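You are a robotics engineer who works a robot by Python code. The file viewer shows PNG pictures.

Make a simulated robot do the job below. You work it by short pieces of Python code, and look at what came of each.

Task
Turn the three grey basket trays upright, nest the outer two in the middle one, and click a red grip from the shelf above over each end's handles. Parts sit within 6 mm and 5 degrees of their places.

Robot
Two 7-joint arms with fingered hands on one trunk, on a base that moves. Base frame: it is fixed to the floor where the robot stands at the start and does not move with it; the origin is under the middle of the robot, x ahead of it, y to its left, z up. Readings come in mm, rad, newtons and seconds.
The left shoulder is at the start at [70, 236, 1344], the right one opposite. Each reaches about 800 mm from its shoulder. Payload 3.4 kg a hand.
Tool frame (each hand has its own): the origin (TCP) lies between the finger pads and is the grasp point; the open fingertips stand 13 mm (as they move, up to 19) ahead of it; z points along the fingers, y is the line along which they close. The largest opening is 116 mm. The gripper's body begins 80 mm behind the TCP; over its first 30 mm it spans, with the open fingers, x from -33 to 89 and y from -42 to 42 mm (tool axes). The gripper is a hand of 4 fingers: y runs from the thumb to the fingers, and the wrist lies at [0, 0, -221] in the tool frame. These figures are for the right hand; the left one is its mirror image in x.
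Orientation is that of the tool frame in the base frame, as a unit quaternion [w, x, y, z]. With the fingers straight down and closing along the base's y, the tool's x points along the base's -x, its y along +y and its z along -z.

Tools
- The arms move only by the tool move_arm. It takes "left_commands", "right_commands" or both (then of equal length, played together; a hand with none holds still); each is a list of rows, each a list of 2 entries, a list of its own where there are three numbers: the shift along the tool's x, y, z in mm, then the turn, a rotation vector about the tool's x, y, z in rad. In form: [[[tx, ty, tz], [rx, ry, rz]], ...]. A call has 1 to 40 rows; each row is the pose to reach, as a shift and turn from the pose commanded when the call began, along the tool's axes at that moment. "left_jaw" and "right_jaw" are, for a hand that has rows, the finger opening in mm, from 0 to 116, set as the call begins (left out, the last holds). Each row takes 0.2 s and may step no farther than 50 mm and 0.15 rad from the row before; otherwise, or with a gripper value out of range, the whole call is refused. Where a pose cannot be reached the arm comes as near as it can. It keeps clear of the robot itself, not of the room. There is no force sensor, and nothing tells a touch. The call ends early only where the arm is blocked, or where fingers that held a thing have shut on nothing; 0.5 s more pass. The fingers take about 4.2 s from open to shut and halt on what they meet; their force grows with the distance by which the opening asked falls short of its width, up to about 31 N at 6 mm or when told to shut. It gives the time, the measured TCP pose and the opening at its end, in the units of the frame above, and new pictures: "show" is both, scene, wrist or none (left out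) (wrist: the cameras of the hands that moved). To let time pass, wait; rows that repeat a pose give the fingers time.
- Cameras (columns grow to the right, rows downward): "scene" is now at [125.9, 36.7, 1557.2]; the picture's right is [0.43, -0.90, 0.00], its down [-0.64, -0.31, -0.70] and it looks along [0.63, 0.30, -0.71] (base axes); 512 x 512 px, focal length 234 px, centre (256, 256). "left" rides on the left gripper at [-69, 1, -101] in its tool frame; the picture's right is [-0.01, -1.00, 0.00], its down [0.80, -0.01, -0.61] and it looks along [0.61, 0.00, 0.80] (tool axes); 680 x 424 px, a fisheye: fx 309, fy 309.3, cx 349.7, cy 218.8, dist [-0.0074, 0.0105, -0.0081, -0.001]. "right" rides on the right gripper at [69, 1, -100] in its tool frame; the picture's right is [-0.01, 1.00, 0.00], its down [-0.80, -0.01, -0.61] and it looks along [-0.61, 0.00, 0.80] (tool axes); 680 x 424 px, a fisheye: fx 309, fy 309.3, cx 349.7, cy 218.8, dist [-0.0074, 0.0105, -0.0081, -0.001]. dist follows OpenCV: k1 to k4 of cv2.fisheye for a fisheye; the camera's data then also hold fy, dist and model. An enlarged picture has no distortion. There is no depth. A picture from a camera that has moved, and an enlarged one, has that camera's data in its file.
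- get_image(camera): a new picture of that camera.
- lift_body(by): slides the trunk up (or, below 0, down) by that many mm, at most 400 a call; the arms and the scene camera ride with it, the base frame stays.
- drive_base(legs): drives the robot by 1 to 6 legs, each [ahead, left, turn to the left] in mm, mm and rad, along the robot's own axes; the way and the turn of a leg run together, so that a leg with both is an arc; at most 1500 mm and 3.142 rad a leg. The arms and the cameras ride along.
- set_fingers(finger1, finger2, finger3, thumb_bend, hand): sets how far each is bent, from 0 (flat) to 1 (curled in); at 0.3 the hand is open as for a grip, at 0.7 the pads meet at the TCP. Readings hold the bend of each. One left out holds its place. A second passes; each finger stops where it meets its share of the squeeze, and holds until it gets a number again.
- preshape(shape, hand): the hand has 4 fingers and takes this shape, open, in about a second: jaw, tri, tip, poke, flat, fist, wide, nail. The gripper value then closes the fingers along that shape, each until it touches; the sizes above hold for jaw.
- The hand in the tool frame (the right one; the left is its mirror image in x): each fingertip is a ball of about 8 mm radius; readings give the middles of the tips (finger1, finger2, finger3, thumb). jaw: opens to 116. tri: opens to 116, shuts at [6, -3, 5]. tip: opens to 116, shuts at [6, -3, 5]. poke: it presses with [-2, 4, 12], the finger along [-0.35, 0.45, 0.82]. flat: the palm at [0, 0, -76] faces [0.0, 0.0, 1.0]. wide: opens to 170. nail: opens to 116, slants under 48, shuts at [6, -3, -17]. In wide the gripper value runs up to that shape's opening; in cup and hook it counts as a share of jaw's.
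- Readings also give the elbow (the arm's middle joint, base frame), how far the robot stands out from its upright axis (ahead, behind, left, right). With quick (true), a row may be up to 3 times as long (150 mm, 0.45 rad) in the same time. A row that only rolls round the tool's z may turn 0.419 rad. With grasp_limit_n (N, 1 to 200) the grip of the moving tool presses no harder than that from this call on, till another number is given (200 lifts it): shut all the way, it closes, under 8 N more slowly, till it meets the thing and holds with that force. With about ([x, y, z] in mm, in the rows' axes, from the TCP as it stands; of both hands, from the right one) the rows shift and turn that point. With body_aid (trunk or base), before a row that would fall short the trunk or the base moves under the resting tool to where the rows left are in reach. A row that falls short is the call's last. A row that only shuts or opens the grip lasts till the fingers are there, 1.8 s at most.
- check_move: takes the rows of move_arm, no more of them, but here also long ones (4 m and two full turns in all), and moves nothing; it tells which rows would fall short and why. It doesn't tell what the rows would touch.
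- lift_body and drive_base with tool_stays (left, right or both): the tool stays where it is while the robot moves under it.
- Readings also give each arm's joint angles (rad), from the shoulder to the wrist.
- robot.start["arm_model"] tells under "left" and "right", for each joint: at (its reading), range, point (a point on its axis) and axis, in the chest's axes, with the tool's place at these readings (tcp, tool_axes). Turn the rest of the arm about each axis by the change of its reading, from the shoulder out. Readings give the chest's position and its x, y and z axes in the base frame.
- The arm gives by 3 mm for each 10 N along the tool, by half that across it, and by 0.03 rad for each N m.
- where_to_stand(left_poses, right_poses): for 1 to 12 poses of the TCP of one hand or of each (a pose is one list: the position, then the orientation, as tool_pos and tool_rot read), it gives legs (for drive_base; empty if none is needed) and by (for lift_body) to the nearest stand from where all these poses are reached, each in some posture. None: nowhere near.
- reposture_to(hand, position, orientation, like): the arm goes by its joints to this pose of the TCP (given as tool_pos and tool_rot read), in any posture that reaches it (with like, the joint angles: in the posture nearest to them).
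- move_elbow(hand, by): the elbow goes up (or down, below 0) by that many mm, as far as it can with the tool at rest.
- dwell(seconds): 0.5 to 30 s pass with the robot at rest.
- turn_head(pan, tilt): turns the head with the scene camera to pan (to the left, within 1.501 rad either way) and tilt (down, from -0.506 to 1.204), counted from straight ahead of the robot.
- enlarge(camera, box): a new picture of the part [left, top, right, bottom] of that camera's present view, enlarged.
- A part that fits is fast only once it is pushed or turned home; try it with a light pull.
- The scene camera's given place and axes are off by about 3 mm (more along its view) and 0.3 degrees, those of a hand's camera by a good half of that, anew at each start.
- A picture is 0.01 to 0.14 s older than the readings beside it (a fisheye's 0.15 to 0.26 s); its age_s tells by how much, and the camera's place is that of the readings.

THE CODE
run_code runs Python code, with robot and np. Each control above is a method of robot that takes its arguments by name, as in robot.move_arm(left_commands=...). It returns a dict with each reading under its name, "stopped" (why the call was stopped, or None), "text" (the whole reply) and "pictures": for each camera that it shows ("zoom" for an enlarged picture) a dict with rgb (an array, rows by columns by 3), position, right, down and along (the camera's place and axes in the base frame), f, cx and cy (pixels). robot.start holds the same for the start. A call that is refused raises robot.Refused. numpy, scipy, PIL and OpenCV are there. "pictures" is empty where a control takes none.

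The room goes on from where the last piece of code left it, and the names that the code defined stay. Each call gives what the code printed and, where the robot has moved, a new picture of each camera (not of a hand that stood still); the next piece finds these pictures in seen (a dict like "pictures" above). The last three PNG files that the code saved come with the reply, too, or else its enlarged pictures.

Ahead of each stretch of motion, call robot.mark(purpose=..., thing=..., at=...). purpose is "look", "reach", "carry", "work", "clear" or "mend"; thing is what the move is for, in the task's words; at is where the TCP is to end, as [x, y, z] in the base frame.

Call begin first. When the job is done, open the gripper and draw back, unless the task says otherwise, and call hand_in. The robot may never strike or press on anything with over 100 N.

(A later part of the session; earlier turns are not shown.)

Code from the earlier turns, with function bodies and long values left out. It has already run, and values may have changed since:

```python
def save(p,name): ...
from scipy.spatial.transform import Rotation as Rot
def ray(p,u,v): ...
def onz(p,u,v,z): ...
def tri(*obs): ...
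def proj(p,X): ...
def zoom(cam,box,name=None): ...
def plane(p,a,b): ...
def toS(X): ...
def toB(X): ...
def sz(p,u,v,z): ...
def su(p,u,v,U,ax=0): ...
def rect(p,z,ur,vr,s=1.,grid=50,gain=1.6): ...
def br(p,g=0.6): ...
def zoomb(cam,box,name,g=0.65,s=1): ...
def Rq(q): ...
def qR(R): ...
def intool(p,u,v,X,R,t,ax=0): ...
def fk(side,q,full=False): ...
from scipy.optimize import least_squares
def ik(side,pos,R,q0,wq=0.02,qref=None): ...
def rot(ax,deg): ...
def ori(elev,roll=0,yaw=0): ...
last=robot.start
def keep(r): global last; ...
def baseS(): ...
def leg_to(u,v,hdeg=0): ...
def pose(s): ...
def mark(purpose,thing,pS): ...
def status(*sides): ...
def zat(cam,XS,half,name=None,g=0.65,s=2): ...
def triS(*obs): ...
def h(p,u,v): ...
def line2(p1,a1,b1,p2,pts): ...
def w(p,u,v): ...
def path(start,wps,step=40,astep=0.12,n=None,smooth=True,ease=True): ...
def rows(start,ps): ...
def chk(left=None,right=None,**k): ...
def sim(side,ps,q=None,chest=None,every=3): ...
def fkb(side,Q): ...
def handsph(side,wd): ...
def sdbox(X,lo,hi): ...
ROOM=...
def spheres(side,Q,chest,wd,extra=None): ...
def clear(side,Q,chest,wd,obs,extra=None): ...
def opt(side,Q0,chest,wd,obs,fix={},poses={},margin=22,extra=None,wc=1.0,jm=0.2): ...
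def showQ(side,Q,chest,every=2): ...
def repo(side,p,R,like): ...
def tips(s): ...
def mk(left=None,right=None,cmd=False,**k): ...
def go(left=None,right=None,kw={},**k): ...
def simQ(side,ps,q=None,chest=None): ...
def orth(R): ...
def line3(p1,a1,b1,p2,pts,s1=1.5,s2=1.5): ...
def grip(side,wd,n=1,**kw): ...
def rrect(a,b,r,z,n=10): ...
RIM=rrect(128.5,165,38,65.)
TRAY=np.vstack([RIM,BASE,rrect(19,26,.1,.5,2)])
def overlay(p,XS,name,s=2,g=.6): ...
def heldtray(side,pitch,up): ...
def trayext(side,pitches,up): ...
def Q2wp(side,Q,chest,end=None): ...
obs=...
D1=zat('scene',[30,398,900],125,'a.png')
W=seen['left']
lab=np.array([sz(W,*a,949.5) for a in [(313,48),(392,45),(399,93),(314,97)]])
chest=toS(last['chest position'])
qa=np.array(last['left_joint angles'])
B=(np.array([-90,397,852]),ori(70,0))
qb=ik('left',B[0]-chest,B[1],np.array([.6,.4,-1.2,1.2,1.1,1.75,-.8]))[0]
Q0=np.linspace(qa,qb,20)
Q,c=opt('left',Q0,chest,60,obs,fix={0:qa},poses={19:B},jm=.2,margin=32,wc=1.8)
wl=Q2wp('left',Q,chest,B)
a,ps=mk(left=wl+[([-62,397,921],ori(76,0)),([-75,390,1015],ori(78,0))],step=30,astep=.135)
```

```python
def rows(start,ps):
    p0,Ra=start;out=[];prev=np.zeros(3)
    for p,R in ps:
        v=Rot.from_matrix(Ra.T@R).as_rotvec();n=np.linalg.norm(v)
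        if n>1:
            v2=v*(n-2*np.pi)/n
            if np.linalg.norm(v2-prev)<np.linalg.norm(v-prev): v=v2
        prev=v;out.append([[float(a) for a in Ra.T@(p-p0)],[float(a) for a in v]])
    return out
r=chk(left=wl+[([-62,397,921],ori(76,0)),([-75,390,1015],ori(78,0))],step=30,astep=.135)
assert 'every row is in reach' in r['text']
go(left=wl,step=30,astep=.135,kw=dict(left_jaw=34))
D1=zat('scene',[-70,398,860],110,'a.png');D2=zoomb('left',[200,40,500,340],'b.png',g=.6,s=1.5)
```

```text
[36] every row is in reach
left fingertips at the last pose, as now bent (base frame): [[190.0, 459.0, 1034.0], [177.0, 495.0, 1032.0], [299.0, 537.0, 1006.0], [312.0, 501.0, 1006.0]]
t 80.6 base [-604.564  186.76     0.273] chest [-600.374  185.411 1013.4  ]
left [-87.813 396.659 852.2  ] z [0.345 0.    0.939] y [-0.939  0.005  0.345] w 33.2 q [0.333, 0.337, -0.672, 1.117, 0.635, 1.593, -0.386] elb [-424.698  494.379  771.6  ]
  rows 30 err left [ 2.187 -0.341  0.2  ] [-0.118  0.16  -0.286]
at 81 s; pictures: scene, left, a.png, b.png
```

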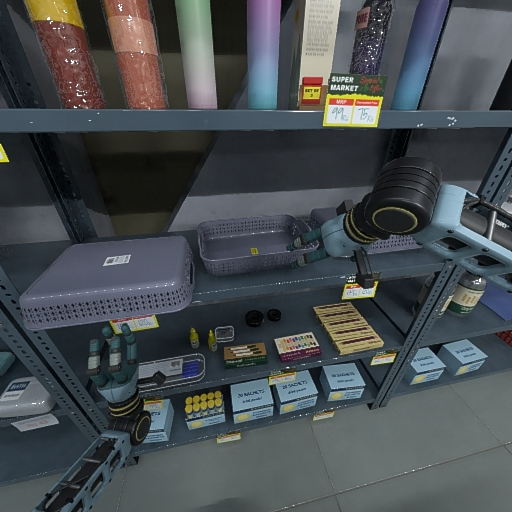

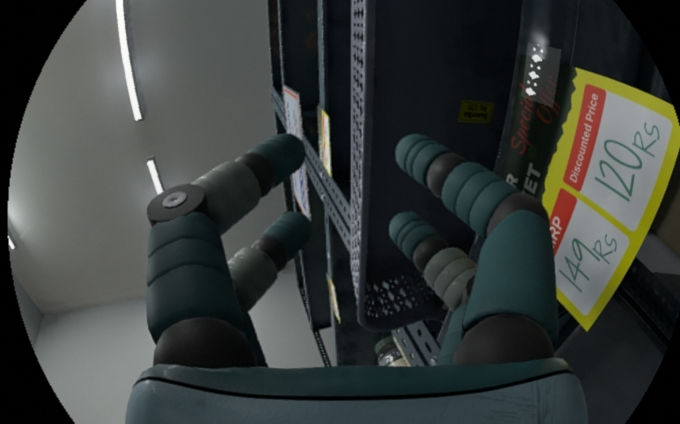

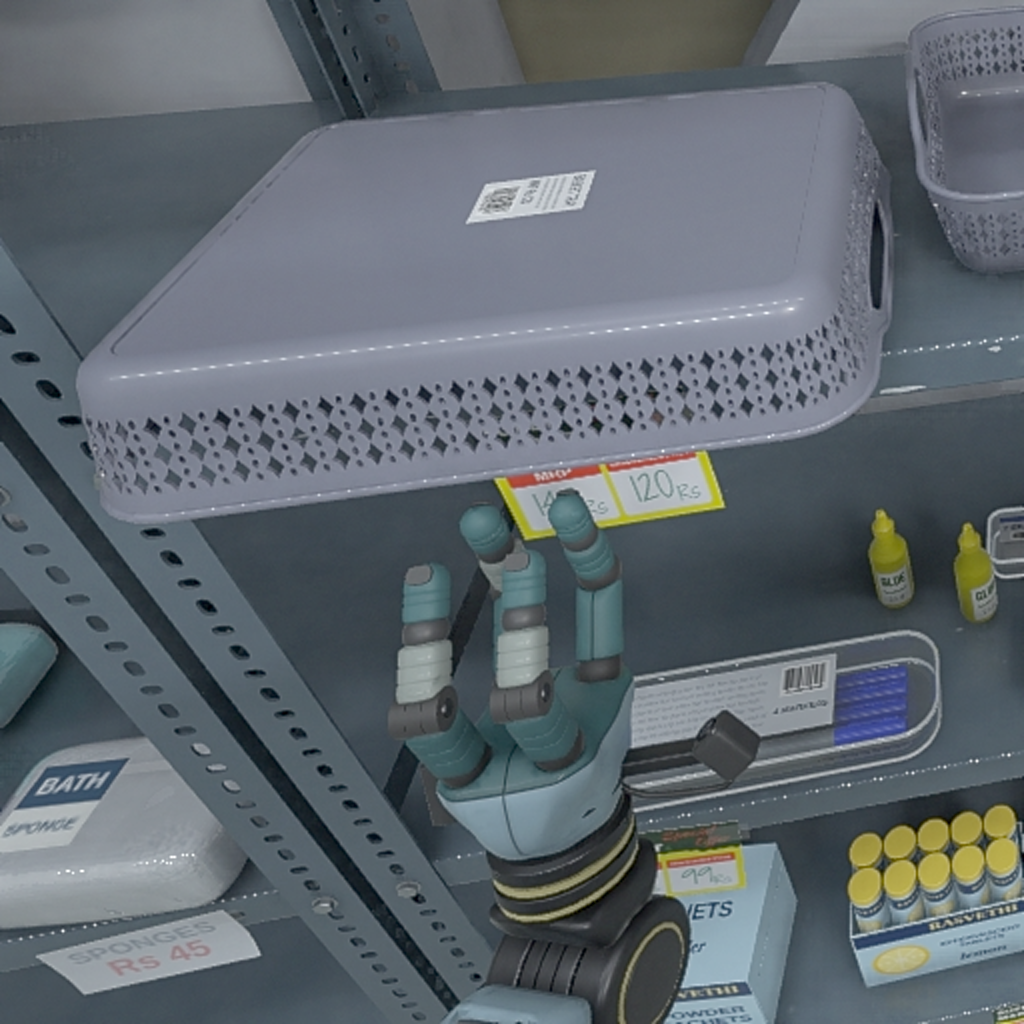

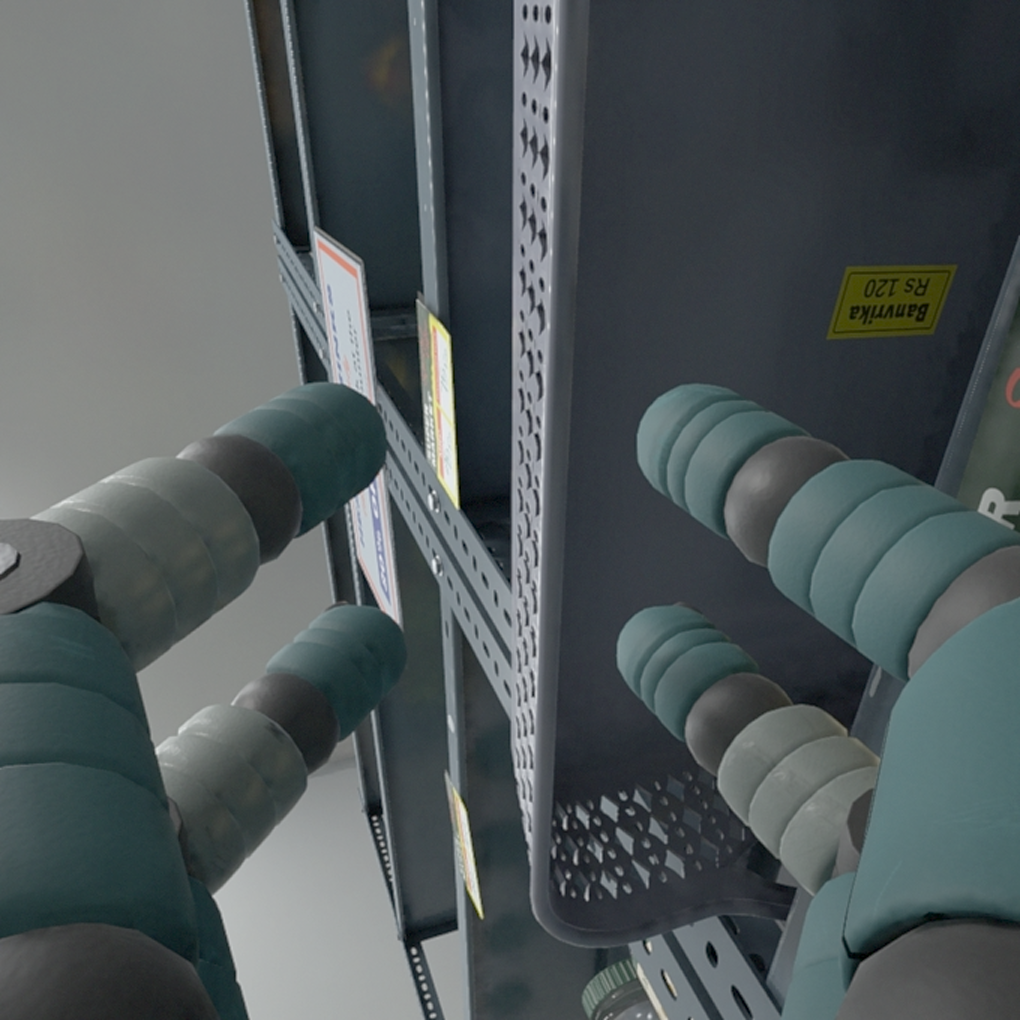

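```python
a=sz(*w(D2,588,50),882);b=sz(*w(D2,553,800),882);print(a,b)
ur=np.interp(397,[a[1],b[1]],[a[0],b[0]]);print(ur)
up=ur+67.8-60-2.3
go(left=[([up-8,397,880],ori(73,0)),([up,397,911],ori(76,0))],step=18)
grip('left',0)
print(tips('left'))
PIN=np.array([-119.8,0,35.])
mark('carry','left grey basket tray',[-85,390,1025])
go(left=[([up-6,394,960],ori(78,0)),([-85,390,1025],ori(80,0))],step=18)
print(last['left_fingertips'])
D1=zat('scene',[-20,398,960],135)
XS=[]
for a in (12,20):
    c,Rt=heldtray('left',a,False);XS.append(TRAY@Rt.T+c)
overlay(D1,XS,'a.png')
```

```text
[-68.565 333.991 882.   ] [-66.055 483.627 882.   ]
-67.5076815151291
t 82.7 base [-604.564  186.76     0.273] chest [-600.247  185.473 1013.6  ]
left [-63.33  397.049 911.4  ] z [ 0.245 -0.005  0.969] y [-0.969 -0.003  0.245] w 33.2 q [0.475, 0.333, -0.67, 1.1, 0.641, 1.571, -0.384] elb [-395.037  494.135  785.8  ]
  rows 5 err left [-1.322  0.049  0.4  ] [0.348 0.201 0.094]
t 84.5 base [-604.564  186.76     0.273] chest [-600.374  185.411 1013.7  ]
left [-63.613 397.147 911.8  ] z [ 0.243 -0.002  0.97 ] y [-0.97  -0.003  0.243] w 0.0 q [0.475, 0.332, -0.668, 1.098, 0.642, 1.571, -0.384] elb [-395.037  494.135  785.8  ]
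[[-19.2, 7.6, 3.7], [18.3, 7.0, 4.3], [18.8, -4.7, 3.5], [-19.4, -3.6, 2.8]] [0.7, 0.7, 0.72, 0.73]
[[-70.046 377.919 917.182]
 [-69.395 415.419 917.725]
 [-58.242 415.952 914.106]
 [-59.401 377.751 913.586]]
t 86.9 base [-604.564  186.76     0.273] chest [-599.898  185.563 1013.2  ]
left [ -83.576  391.483 1024.4  ] z [ 0.171 -0.     0.985] y [-0.985 -0.004  0.171] w 1.0 q [0.466, 0.445, -0.604, 1.517, 0.7, 1.318, -0.529] elb [-398.379  525.36   795.6  ]
  rows 8 err left [ 1.424  1.483 -0.6  ] [ 0.038 -0.131  0.213]
[[-19.2, 7.6, 3.7], [19.2, 9.0, 5.0], [19.6, -3.2, 2.5], [-19.4, -3.6, 1.7]]
at 87 s; pictures: scene, left, a.png
```

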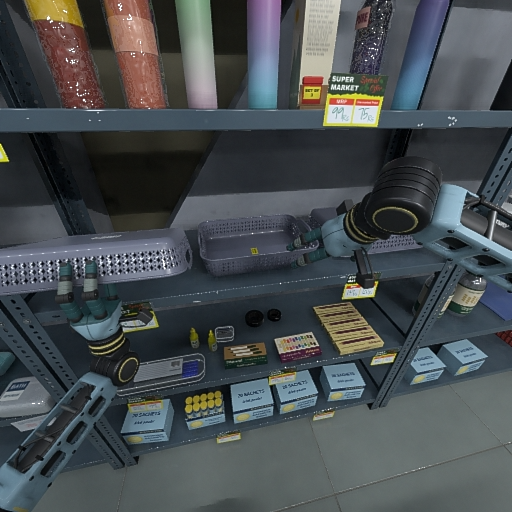

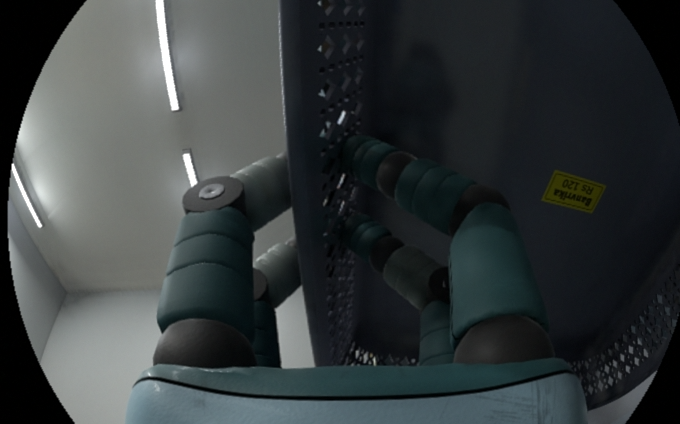

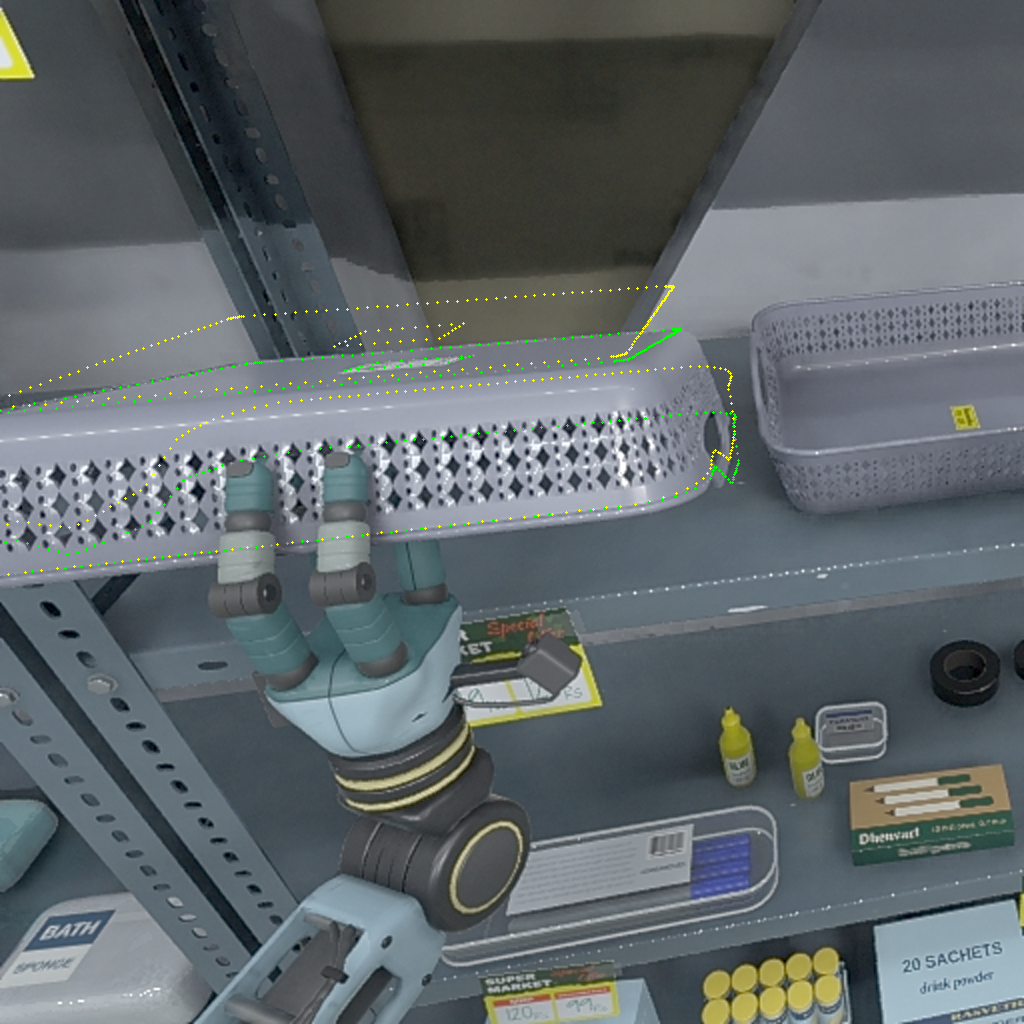

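```python
mark('carry','left grey basket tray',[-300,42,1025])
r=keep(robot.drive_base(legs=[[-125,0,0],[-95,-350,-0.004]]));status()
print(last['left_fingertips'])
EX=trayext('left',(21,-28),False)
chest=toS(last['chest position']);qa=np.array(last['left_joint angles'])
ob={k:v for k,v in obs.items() if k!='trayL'}
pr=pose('right')[0];ob['rhand']=(pr+[-200,-80,-40],pr+[30,80,215])
E=(np.array([-275,45,1000.]),ori(-52,180))
qb=ik('left',E[0]-chest,E[1],np.array([1.5,.85,-1.0,1.9,-2.0,1.7,1.0]))[0];print(qb)
Q,c=opt('left',np.linspace(qa,qb,22),chest,0,ob,fix={0:qa},poses={21:E},jm=.22,margin=32,extra=EX,wc=.8);print(c,clear('left',Q,chest,0,ob,EX));showQ('left',Q,chest)
wl=Q2wp('left',Q,chest,E);r=chk(left=wl,step=30,astep=.11)
showQ('left',simQ('left',mk(left=wl,step=30,astep=.11)[1]['left']),chest,4)
```

```text
t 90.4 base [-824.376 -164.257    0.044] chest [-819.813 -166.053 1012.5  ]
left [-303.543   38.191 1024.2  ] z [0.17  0.001 0.985] y [-0.985  0.002  0.17 ] w 0.6 q [0.466, 0.445, -0.604, 1.517, 0.7, 1.319, -0.529] elb [-616.377  175.301  797.4  ]
right [-302.875 -404.95   999.1  ] z [ 0.678 -0.006 -0.735] y [0.01  1.    0.001] w 115.9 q [1.635, 1.105, -1.124, 2.128, 1.227, -1.58, -0.611] elb [-605.149 -635.552 1036.8  ]
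[[-19.2, 7.6, 3.7], [19.2, 9.0, 5.0], [19.0, -3.7, 2.7], [-18.2, -3.7, 2.3]]
[ 1.523  0.875 -0.993  1.923 -1.978  1.711  0.89 ]
1.0114510437490867 {'upper': 74, 'shelf': 32, 'tray': 40}
0 [-307.   37. 1025.] el,yaw 81 0 x [-0.  1. -0.] [ 0.47  0.45 -0.6   1.52  0.7   1.32 -0.53] elb [-617.  172.  797.]
2 [-303.   36. 1027.] el,yaw 71 -71 x [-0.02  0.95  0.32] [ 0.51  0.58 -0.57  1.46  0.47  1.28 -0.39] elb [-615.  205.  818.]
4 [-299.   35. 1028.] el,yaw 53 -83 x [-0.06  0.8   0.6 ] [ 0.58  0.7  -0.55  1.41  0.24  1.26 -0.26] elb [-613.  234.  844.]
6 [-296.   35. 1029.] el,yaw 36 -86 x [-0.11  0.57  0.81] [ 0.66  0.81 -0.53  1.4  -0.01  1.24 -0.12] elb [-611.  258.  872.]
8 [-294.   36. 1029.] el,yaw 18 -85 x [-0.16  0.3   0.94] [ 0.77  0.9  -0.52  1.41 -0.27  1.25  0.02] elb [-609.  275.  901.]
10 [-292.   37. 1029.] el,yaw 1 -83 x [-0.2  -0.    0.98] [ 0.88  0.97 -0.53  1.44 -0.54  1.26  0.17] elb [-608.  286.  927.]
12 [-291.   39. 1029.] el,yaw -14 -78 x [-0.23 -0.29  0.93] [ 1.01  1.01 -0.55  1.51 -0.81  1.3   0.32] elb [-605.  292.  950.]
14 [-289.   40. 1027.] el,yaw -29 -71 x [-0.24 -0.55  0.8 ] [ 1.14  1.02 -0.6   1.59 -1.08  1.37  0.46] elb [-600.  293.  970.]
16 [-286.   42. 1022.] el,yaw -42 -59 x [-0.22 -0.76  0.61] [ 1.26  1.   -0.66  1.69 -1.35  1.45  0.59] elb [-591.  289.  986.]
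18 [-280.   43. 1013.] el,yaw -51 -39 x [-0.15 -0.91  0.38] [ 1.37  0.96 -0.76  1.78 -1.61  1.55  0.71] elb [-578.  281.  999.]
20 [-276.   44. 1004.] el,yaw -54 -13 x [-0.06 -0.99  0.12] [ 1.45  0.89 -0.88  1.88 -1.87  1.67  0.83] elb [-563.  268. 1010.]
21 [-275.   45. 1000.] el,yaw -52 0 x [-0. -1.  0.] [ 1.49  0.86 -0.95  1.92 -2.    1.73  0.88] elb [-556.  261. 1014.]
[30] every row is in reach
left fingertips at the last pose, as now bent (base frame): [[156.0, 122.0, 991.0], [168.0, 86.0, 990.0], [177.0, 89.0, 1000.0], [164.0, 124.0, 1000.0]]
0 [-303.   38. 1025.] el,yaw 80 -22 x [-0.    1.    0.06] [ 0.49  0.48 -0.61  1.49  0.67  1.32 -0.5 ] elb [-614.  180.  803.]
4 [-298.   36. 1026.] el,yaw 62 -80 x [-0.04  0.88  0.47] [ 0.61  0.71 -0.69  1.41  0.46  1.3  -0.39] elb [-607.  233.  847.]
8 [-294.   36. 1028.] el,yaw 37 -85 x [-0.11  0.6   0.79] [ 0.78  0.9  -0.78  1.38  0.21  1.27 -0.26] elb [-607.  271.  897.]
12 [-291.   37. 1029.] el,yaw 13 -85 x [-0.18  0.2   0.96] [ 1.01  1.05 -0.88  1.4  -0.11  1.22 -0.09] elb [-612.  295.  946.]
16 [-289.   39. 1028.] el,yaw -11 -79 x [-0.23 -0.23  0.95] [ 1.26  1.14 -0.97  1.48 -0.5   1.2   0.13] elb [-617.  307.  987.]
20 [-287.   41. 1026.] el,yaw -33 -68 x [-0.24 -0.62  0.75] [ 1.49  1.15 -1.06  1.61 -0.94  1.23  0.4 ] elb [-617.  308. 1017.]
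24 [-281.   43. 1015.] el,yaw -49 -44 x [-0.17 -0.89  0.43] [ 1.67  1.09 -1.17  1.76 -1.38  1.34  0.67] elb [-604.  299. 1040.]
28 [-275.   45. 1002.] el,yaw -53 -5 x [-0.02 -1.    0.05] [ 1.79  0.97 -1.3   1.91 -1.79  1.52  0.92] elb [-580.  278. 1059.]
29 [-275.   45. 1000.] el,yaw -52 0 x [-0. -1.  0.] [ 1.8   0.95 -1.32  1.92 -1.84  1.55  0.95] elb [-577.  275. 1062.]
at 90 s; pictures: scene, right, left
```

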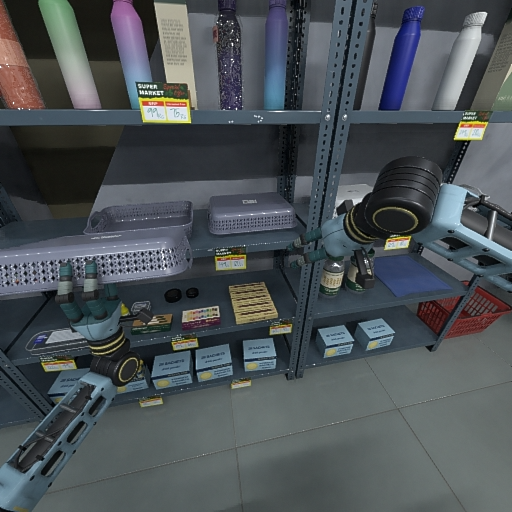

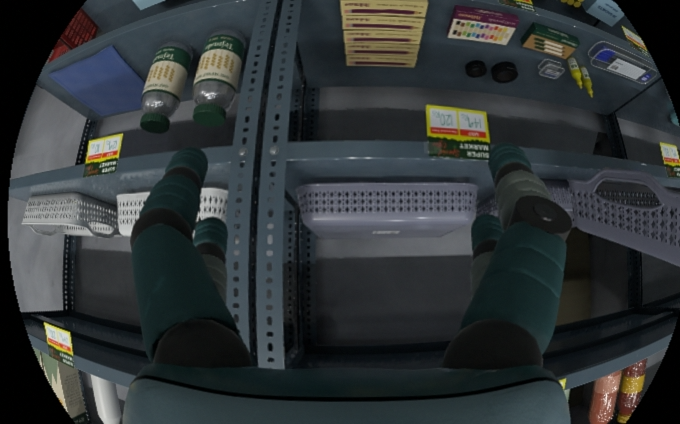

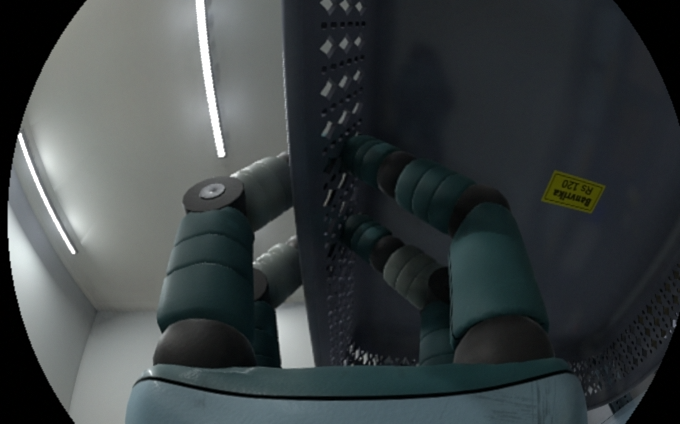

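```python
TR3=zat('scene',[100,-370,900],62,'b.png')
E=(np.array([-340,45,1000.]),ori(-51,180))
qb=ik('left',E[0]-chest,E[1],qb)[0];print(qb)
Q,c=opt('left',np.linspace(qa,qb,22),chest,0,ob,fix={0:qa},poses={21:E},jm=.22,margin=32,extra=EX,wc=.8);print(c,clear('left',Q,chest,0,ob,EX))
wl=Q2wp('left',Q,chest,E);wr=[([-220,-335,1000],ori(-47,270))]
r=chk(left=wl,right=wr,step=30,astep=.11)
assert 'every row is in reach' in r['text']
mark('work','left grey basket tray',E[0])
go(left=wl,right=wr,step=30,astep=.11);print(last['left_fingertips'])
r=keep(robot.turn_head(pan=0.15,tilt=0.6))
D1=zat('scene',[-200,45,990],140)
XS=[]
for a in (0,6):
    c,Rt=heldtray('left',a,True);XS.append(RIM@Rt.T+c)
overlay(D1,XS,'a.png')
```

```text
[ 1.509  1.006 -0.93   2.189 -1.885  1.769  1.028]
1.0299994030086495 {'shelf': 43, 'tray': 73}
[31, 31] every row is in reach
left fingertips at the last pose, as now bent (base frame): [[95.0, 101.0, 991.0], [107.0, 65.0, 990.0], [115.0, 68.0, 1000.0], [103.0, 102.0, 1000.0]]
right fingertips at the last pose, as now bent (base frame): [[311.0, -176.0, 984.0], [337.0, -167.0, 1010.0], [381.0, -292.0, 1010.0], [355.0, -301.0, 985.0]]
t 97.8 base [-824.376 -164.257    0.044] chest [-818.947 -165.083 1013.3  ]
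left [-340.304   44.817  998.9  ] z [ 0.628  0.    -0.778] y [-0.778 -0.006 -0.628] w 0.3 q [1.763, 1.075, -1.206, 2.204, -1.798, 1.648, 1.086] elb [-598.785  297.597 1055.1  ]
right [-220.53  -334.568 1000.3  ] z [ 0.683 -0.004 -0.731] y [ 0.001  1.    -0.004] w 115.9 q [1.651, 0.733, -1.206, 1.766, 1.072, -1.555, -0.627] elb [-529.302 -563.761 1042.7  ]
  rows 31 err left [-0.304 -0.183 -1.1  ] [-0.224  0.062  0.289]
  rows 31 err right [-0.53   0.432  0.3  ] [-0.23  -0.046 -0.053]
[[-18.6, 4.8, 2.4], [18.9, 3.4, 2.2], [19.4, -6.3, 6.4], [-18.1, -7.2, 4.9]]
at 99 s; pictures: scene, right, left, b.png, a.png
```

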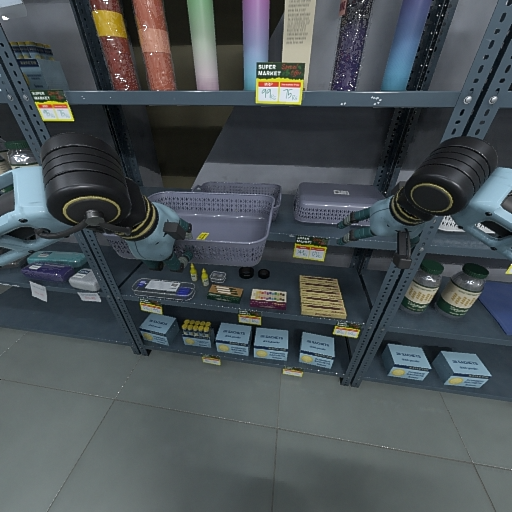

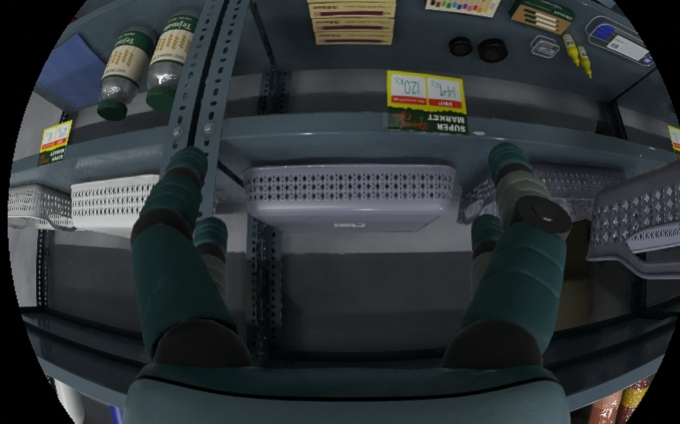

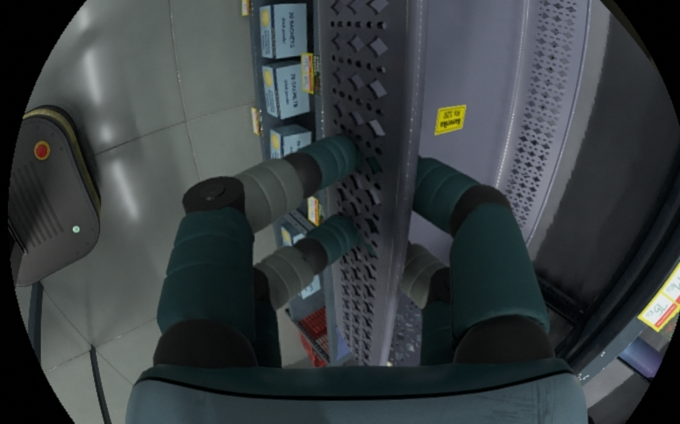

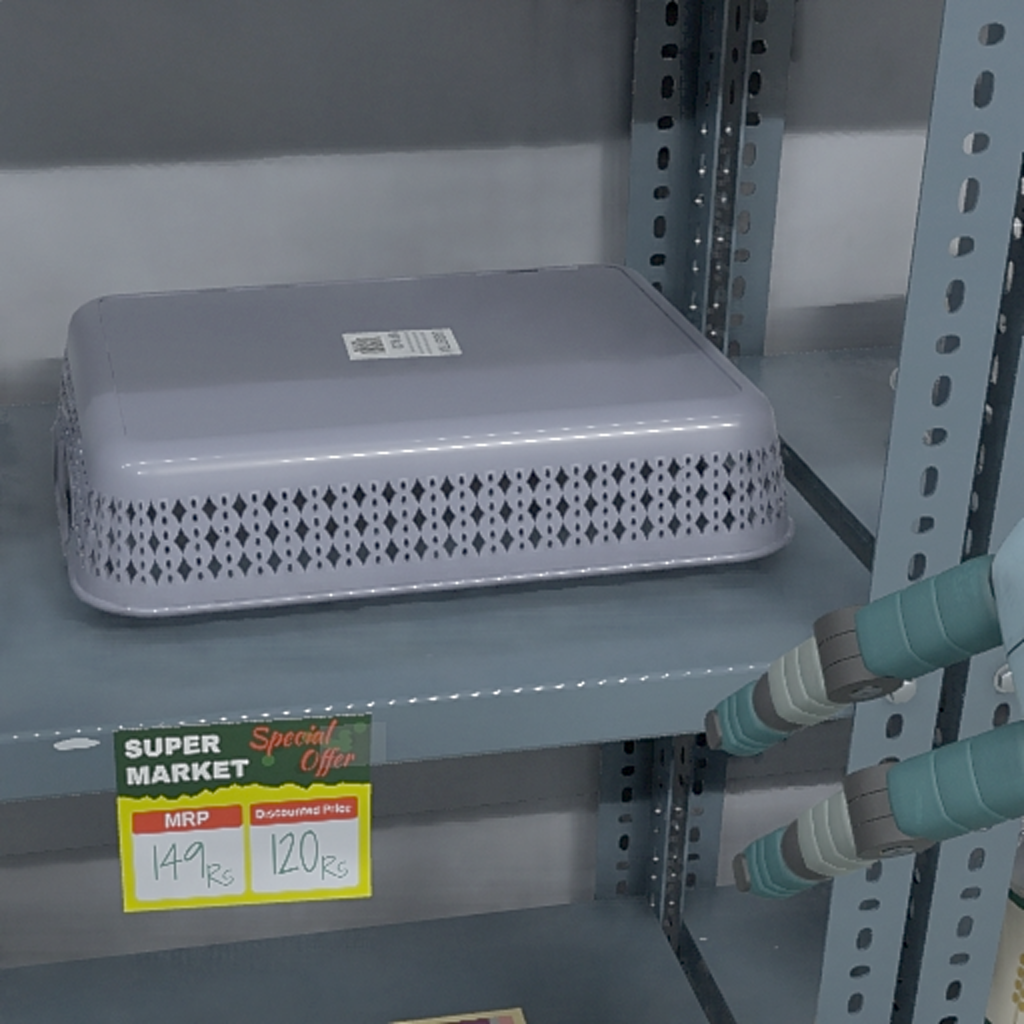

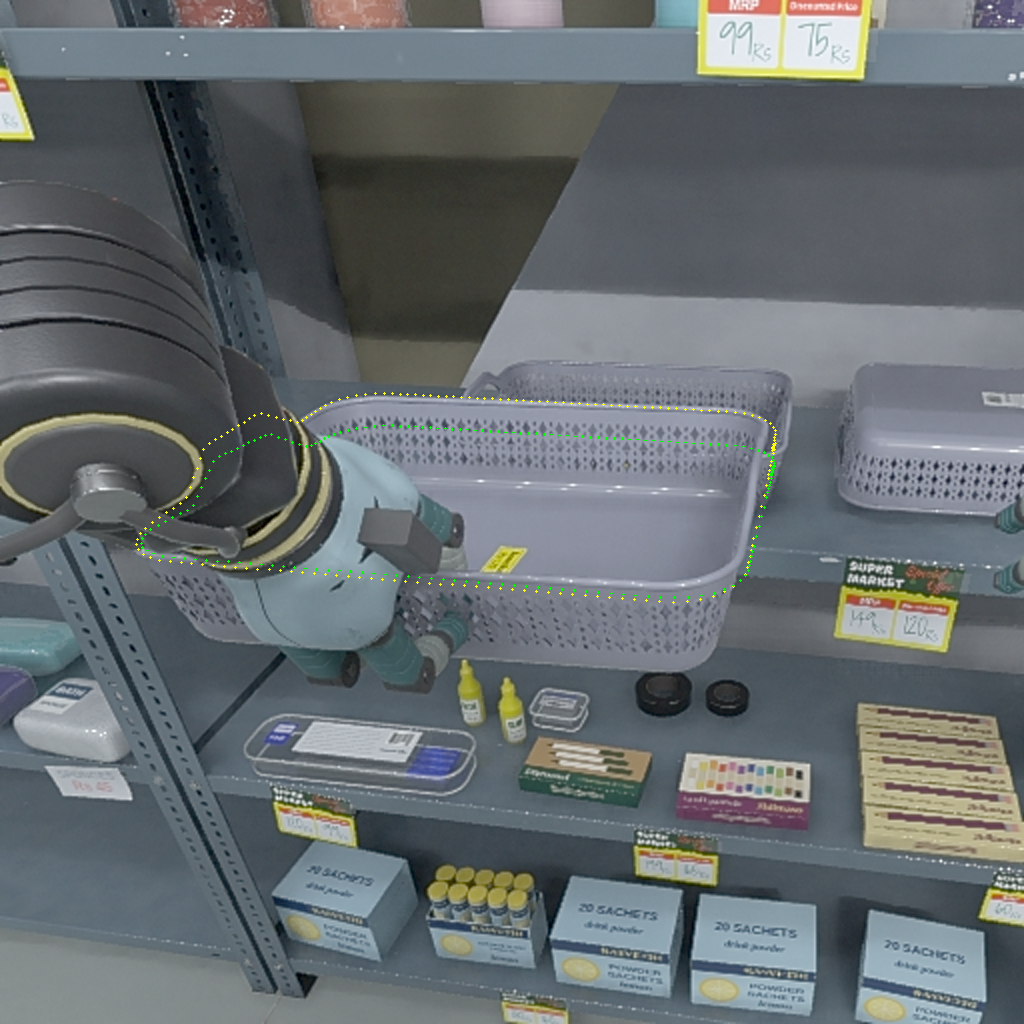

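```python
lab=np.array([sz(*h(TR3,*a),949.5) for a in [(343,334),(451,328),(462,354),(351,360)]]);print('right tray',lab.mean(0),sz(*h(TR3,170,611),884),sz(*h(TR3,730,556),884),'post',su(*h(TR3,872,580),0),su(*h(TR3,940,50),0))
mark('carry','left grey basket tray',[52,46,950])
r=keep(robot.drive_base(legs=[leg_to(-432,-164)]));status()
PIN=np.array([-119,0,31.])
D1=zat('scene',[150,45,950],125)
MC=np.array([171,45,865.])
c,Rt=heldtray('left',2,True);print(c)
overlay(D1,[RIM@Rt.T+c,RIM+MC],'a.png');overlay(robot.get_image(camera='left')['pictures']['left'],[RIM@Rt.T+c,RIM+MC],'b.png',1.5,.6);overlay(robot.get_image(camera='right')['pictures']['right'],[RIM@Rt.T+c,RIM+MC],'c.png',1.5,.6)
```

```text
right tray [ 193.882 -335.645  949.5  ] [  64.58  -211.821  884.   ] [  70.324 -462.023  884.   ] post [   0.    -499.156  901.387] [   0.    -499.841 1110.869]
t 102.1 base [-429.004 -167.325    0.388] chest [-426.352 -165.176 1013.3  ]
left [ 51.181  47.015 997.6  ] z [ 0.629  0.007 -0.777] y [-0.777 -0.009 -0.629] w 0.3 q [1.763, 1.075, -1.206, 2.204, -1.798, 1.648, 1.086] elb [-213.48   298.766 1051.9  ]
right [ 173.085 -331.416  999.9  ] z [ 0.681 -0.002 -0.732] y [-0.003  1.    -0.005] w 115.9 q [1.651, 0.737, -1.204, 1.768, 1.072, -1.555, -0.628] elb [-137.114 -563.501 1041.4  ]
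[171.544  47.042 959.357]
at 102 s; pictures: scene, right, left, a.png, b.png, c.png
```

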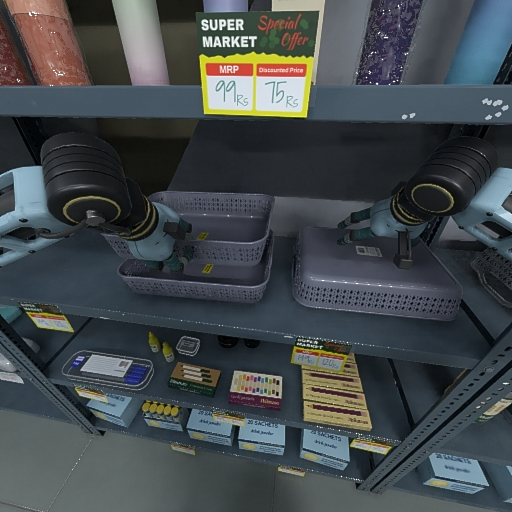

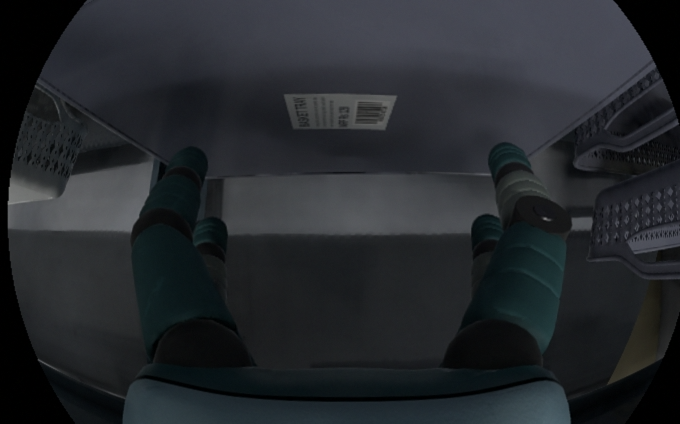

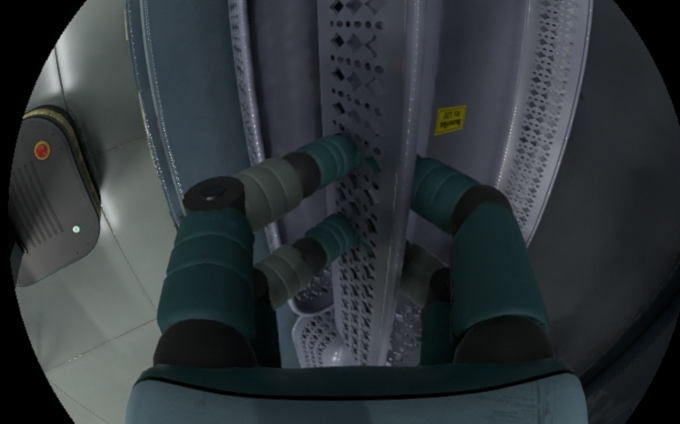

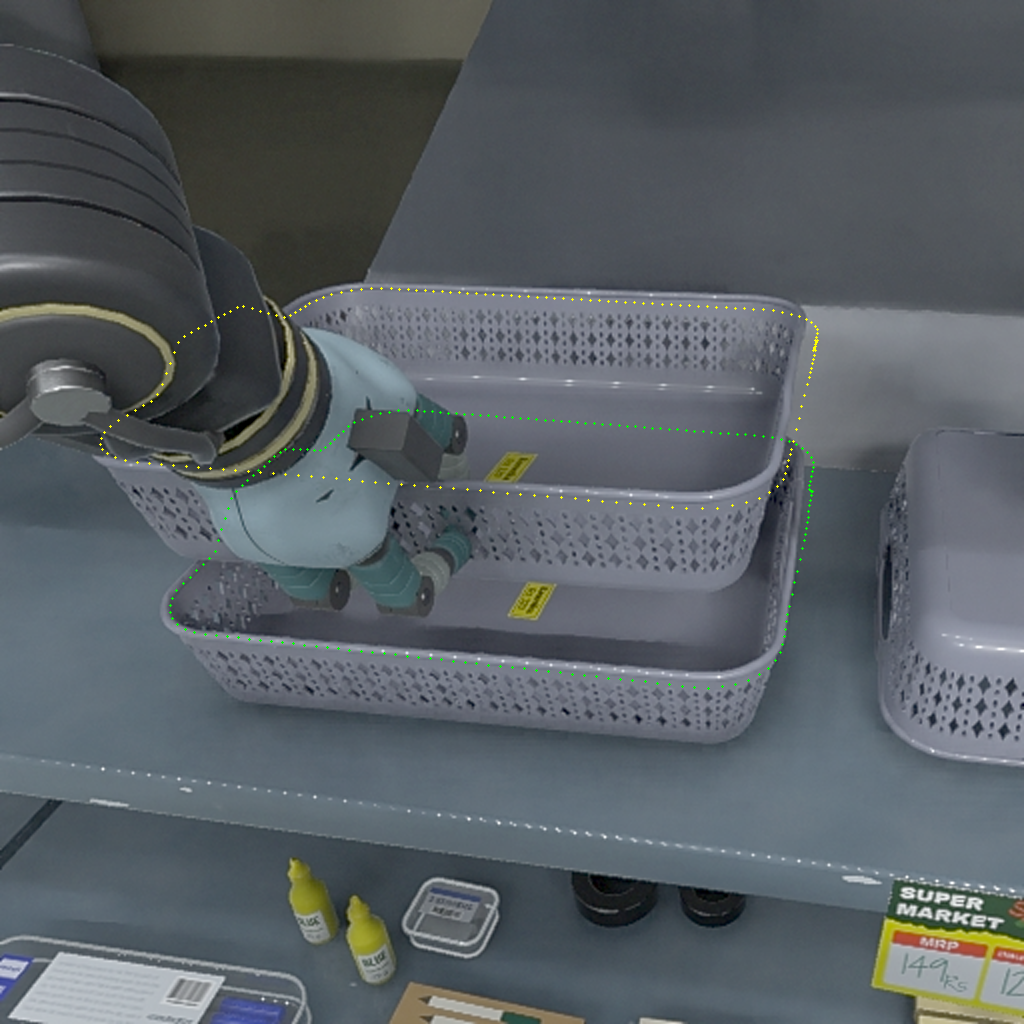

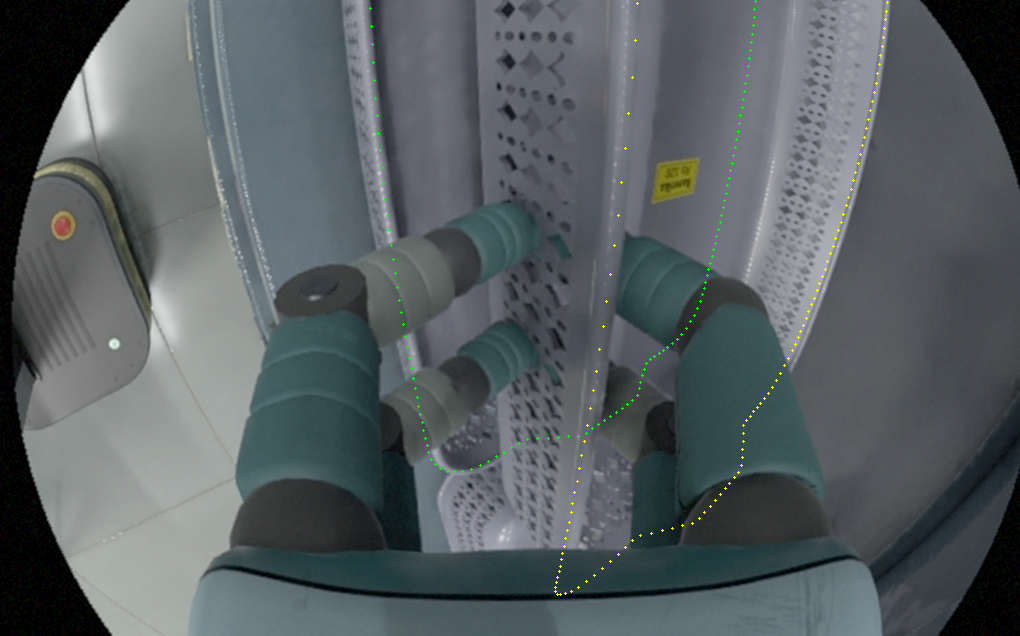

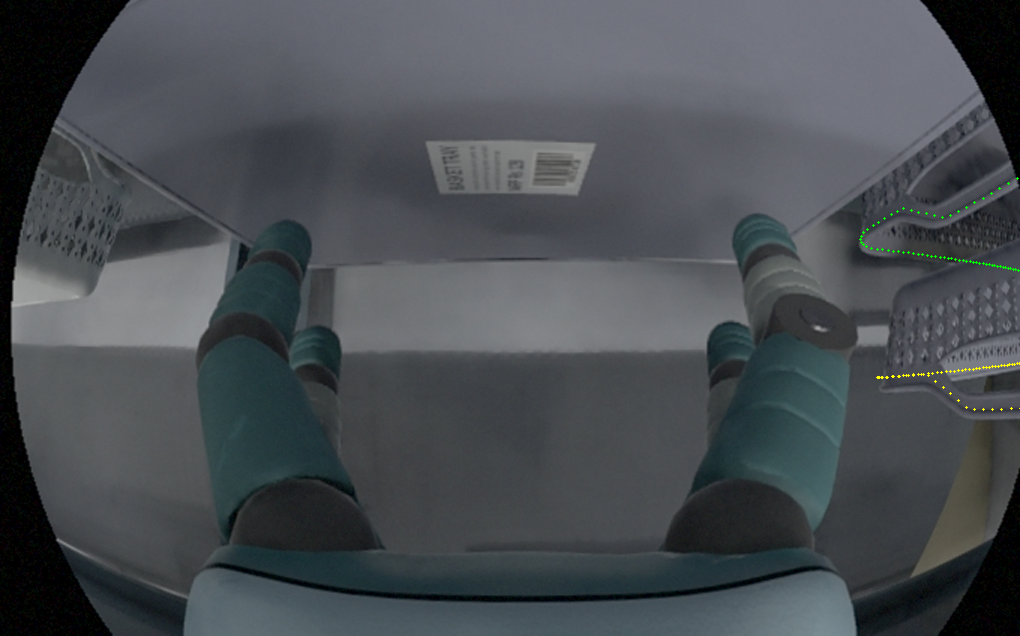

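```python
RIMD=np.vstack([np.linspace(RIM[i],RIM[(i+1)%len(RIM)],2,endpoint=False) for i in range(len(RIM))])
def curve_res(p,X,pts):
    uv=proj(p,toB(X));A=uv;Bv=np.roll(uv,-1,0)-uv;out=[];dep=np.linalg.norm(toB(X)-p['position'],axis=1)
    for q in pts:
        t=np.clip(((q-A)*Bv).sum(1)/((Bv**2).sum(1)+1e-9),0,1);d=q-(A+t[:,None]*Bv);n=np.linalg.norm(d,axis=1);i=n.argmin()
        out.append(n[i]*np.sign(d[i,0]*Bv[i,1]-d[i,1]*Bv[i,0])*dep[i]/p['f'])
    return out
def fitrim(views,c0,e0,sig=(30,30,30,10,10,10)):
    x0=np.r_[c0,e0]
    def f(x):
        X=RIMD@rot('xyz',x[3:]).T+x[:3];o=[]
        for p,s,pts in views: o+=curve_res(p,X,np.array(pts,float)/s)
        return np.r_[o,(x-x0)/np.array(sig)]
    r=least_squares(f,x0,diff_step=1e-4,x_scale=1);print('fit',r.x.round(1),'rms',np.sqrt(np.mean(r.fun[:-6]**2)).round(2));return r.x
WLn=seen['left']
xh=fitrim([(D1,2,[(370,287),(500,290),(650,296),(750,299),(795,309),(783,450),(765,482),(700,497),(600,492),(480,484),(130,463)]),(WLn,1.5,[(622,10),(612,200),(590,400),(570,540),(888,10),(850,220),(795,360)])],c,[.01,2,.01])
xm=fitrim([(D1,2,[(260,641),(450,657),(680,676),(760,662),(787,610),(166,610),(190,572),(803,452)]),(WLn,1.5,[(365,10),(385,220),(425,440)])],MC,[.01,.01,.01],(30,30,5,.01,.01,10))
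W=seen['right'];lab=np.array([sz(W,*a,949.5) for a in [(283,93),(397,95),(385,130),(292,129)]]);print('right tray',lab,lab.mean(0))
```

```text
fit [165.   50.2 964.9  -0.7   2.    1.5] rms 0.65
fit [170.1  47.1 867.2   0.    0.    1.2] rms 1.28
right tray [[ 173.535 -361.513  949.5  ]
 [ 176.422 -309.219  949.5  ]
 [ 214.219 -310.968  949.5  ]
 [ 211.67  -363.937  949.5  ]] [ 193.962 -336.409  949.5  ]
at 102 s; pictures: none, as the robot has not moved
```

```python
go(left=[([52,44.5,975],ori(-52,180,.3)),([50,44.5,947],ori(-56.5,180,.3))],step=10,astep=.03)
print(last['left_fingertips'])
D1=zat('scene',[150,45,920],115,'a.png');D2=zoomb('right',[570,90,670,230],'b.png',g=.5,s=1.5)
```

```text
t 103.9 base [-429.004 -167.325    0.388] chest [-426.796 -165.234 1013.3  ]
left [ 50.467  45.569 947.5  ] z [ 0.554 -0.001 -0.833] y [-0.833 -0.006 -0.554] w 0.3 q [1.672, 1.082, -1.253, 2.217, -1.819, 1.607, 1.094] elb [-212.311  301.218 1037.3  ]
  rows 6 err left [0.467 1.069 0.5  ] [-0.252 -0.132 -0.059]
[[-18.7, 6.0, 3.1], [19.6, 5.9, 2.9], [18.5, -5.9, 5.2], [-18.1, -6.1, 4.2]]
at 104 s; pictures: scene, left, a.png, b.png
```

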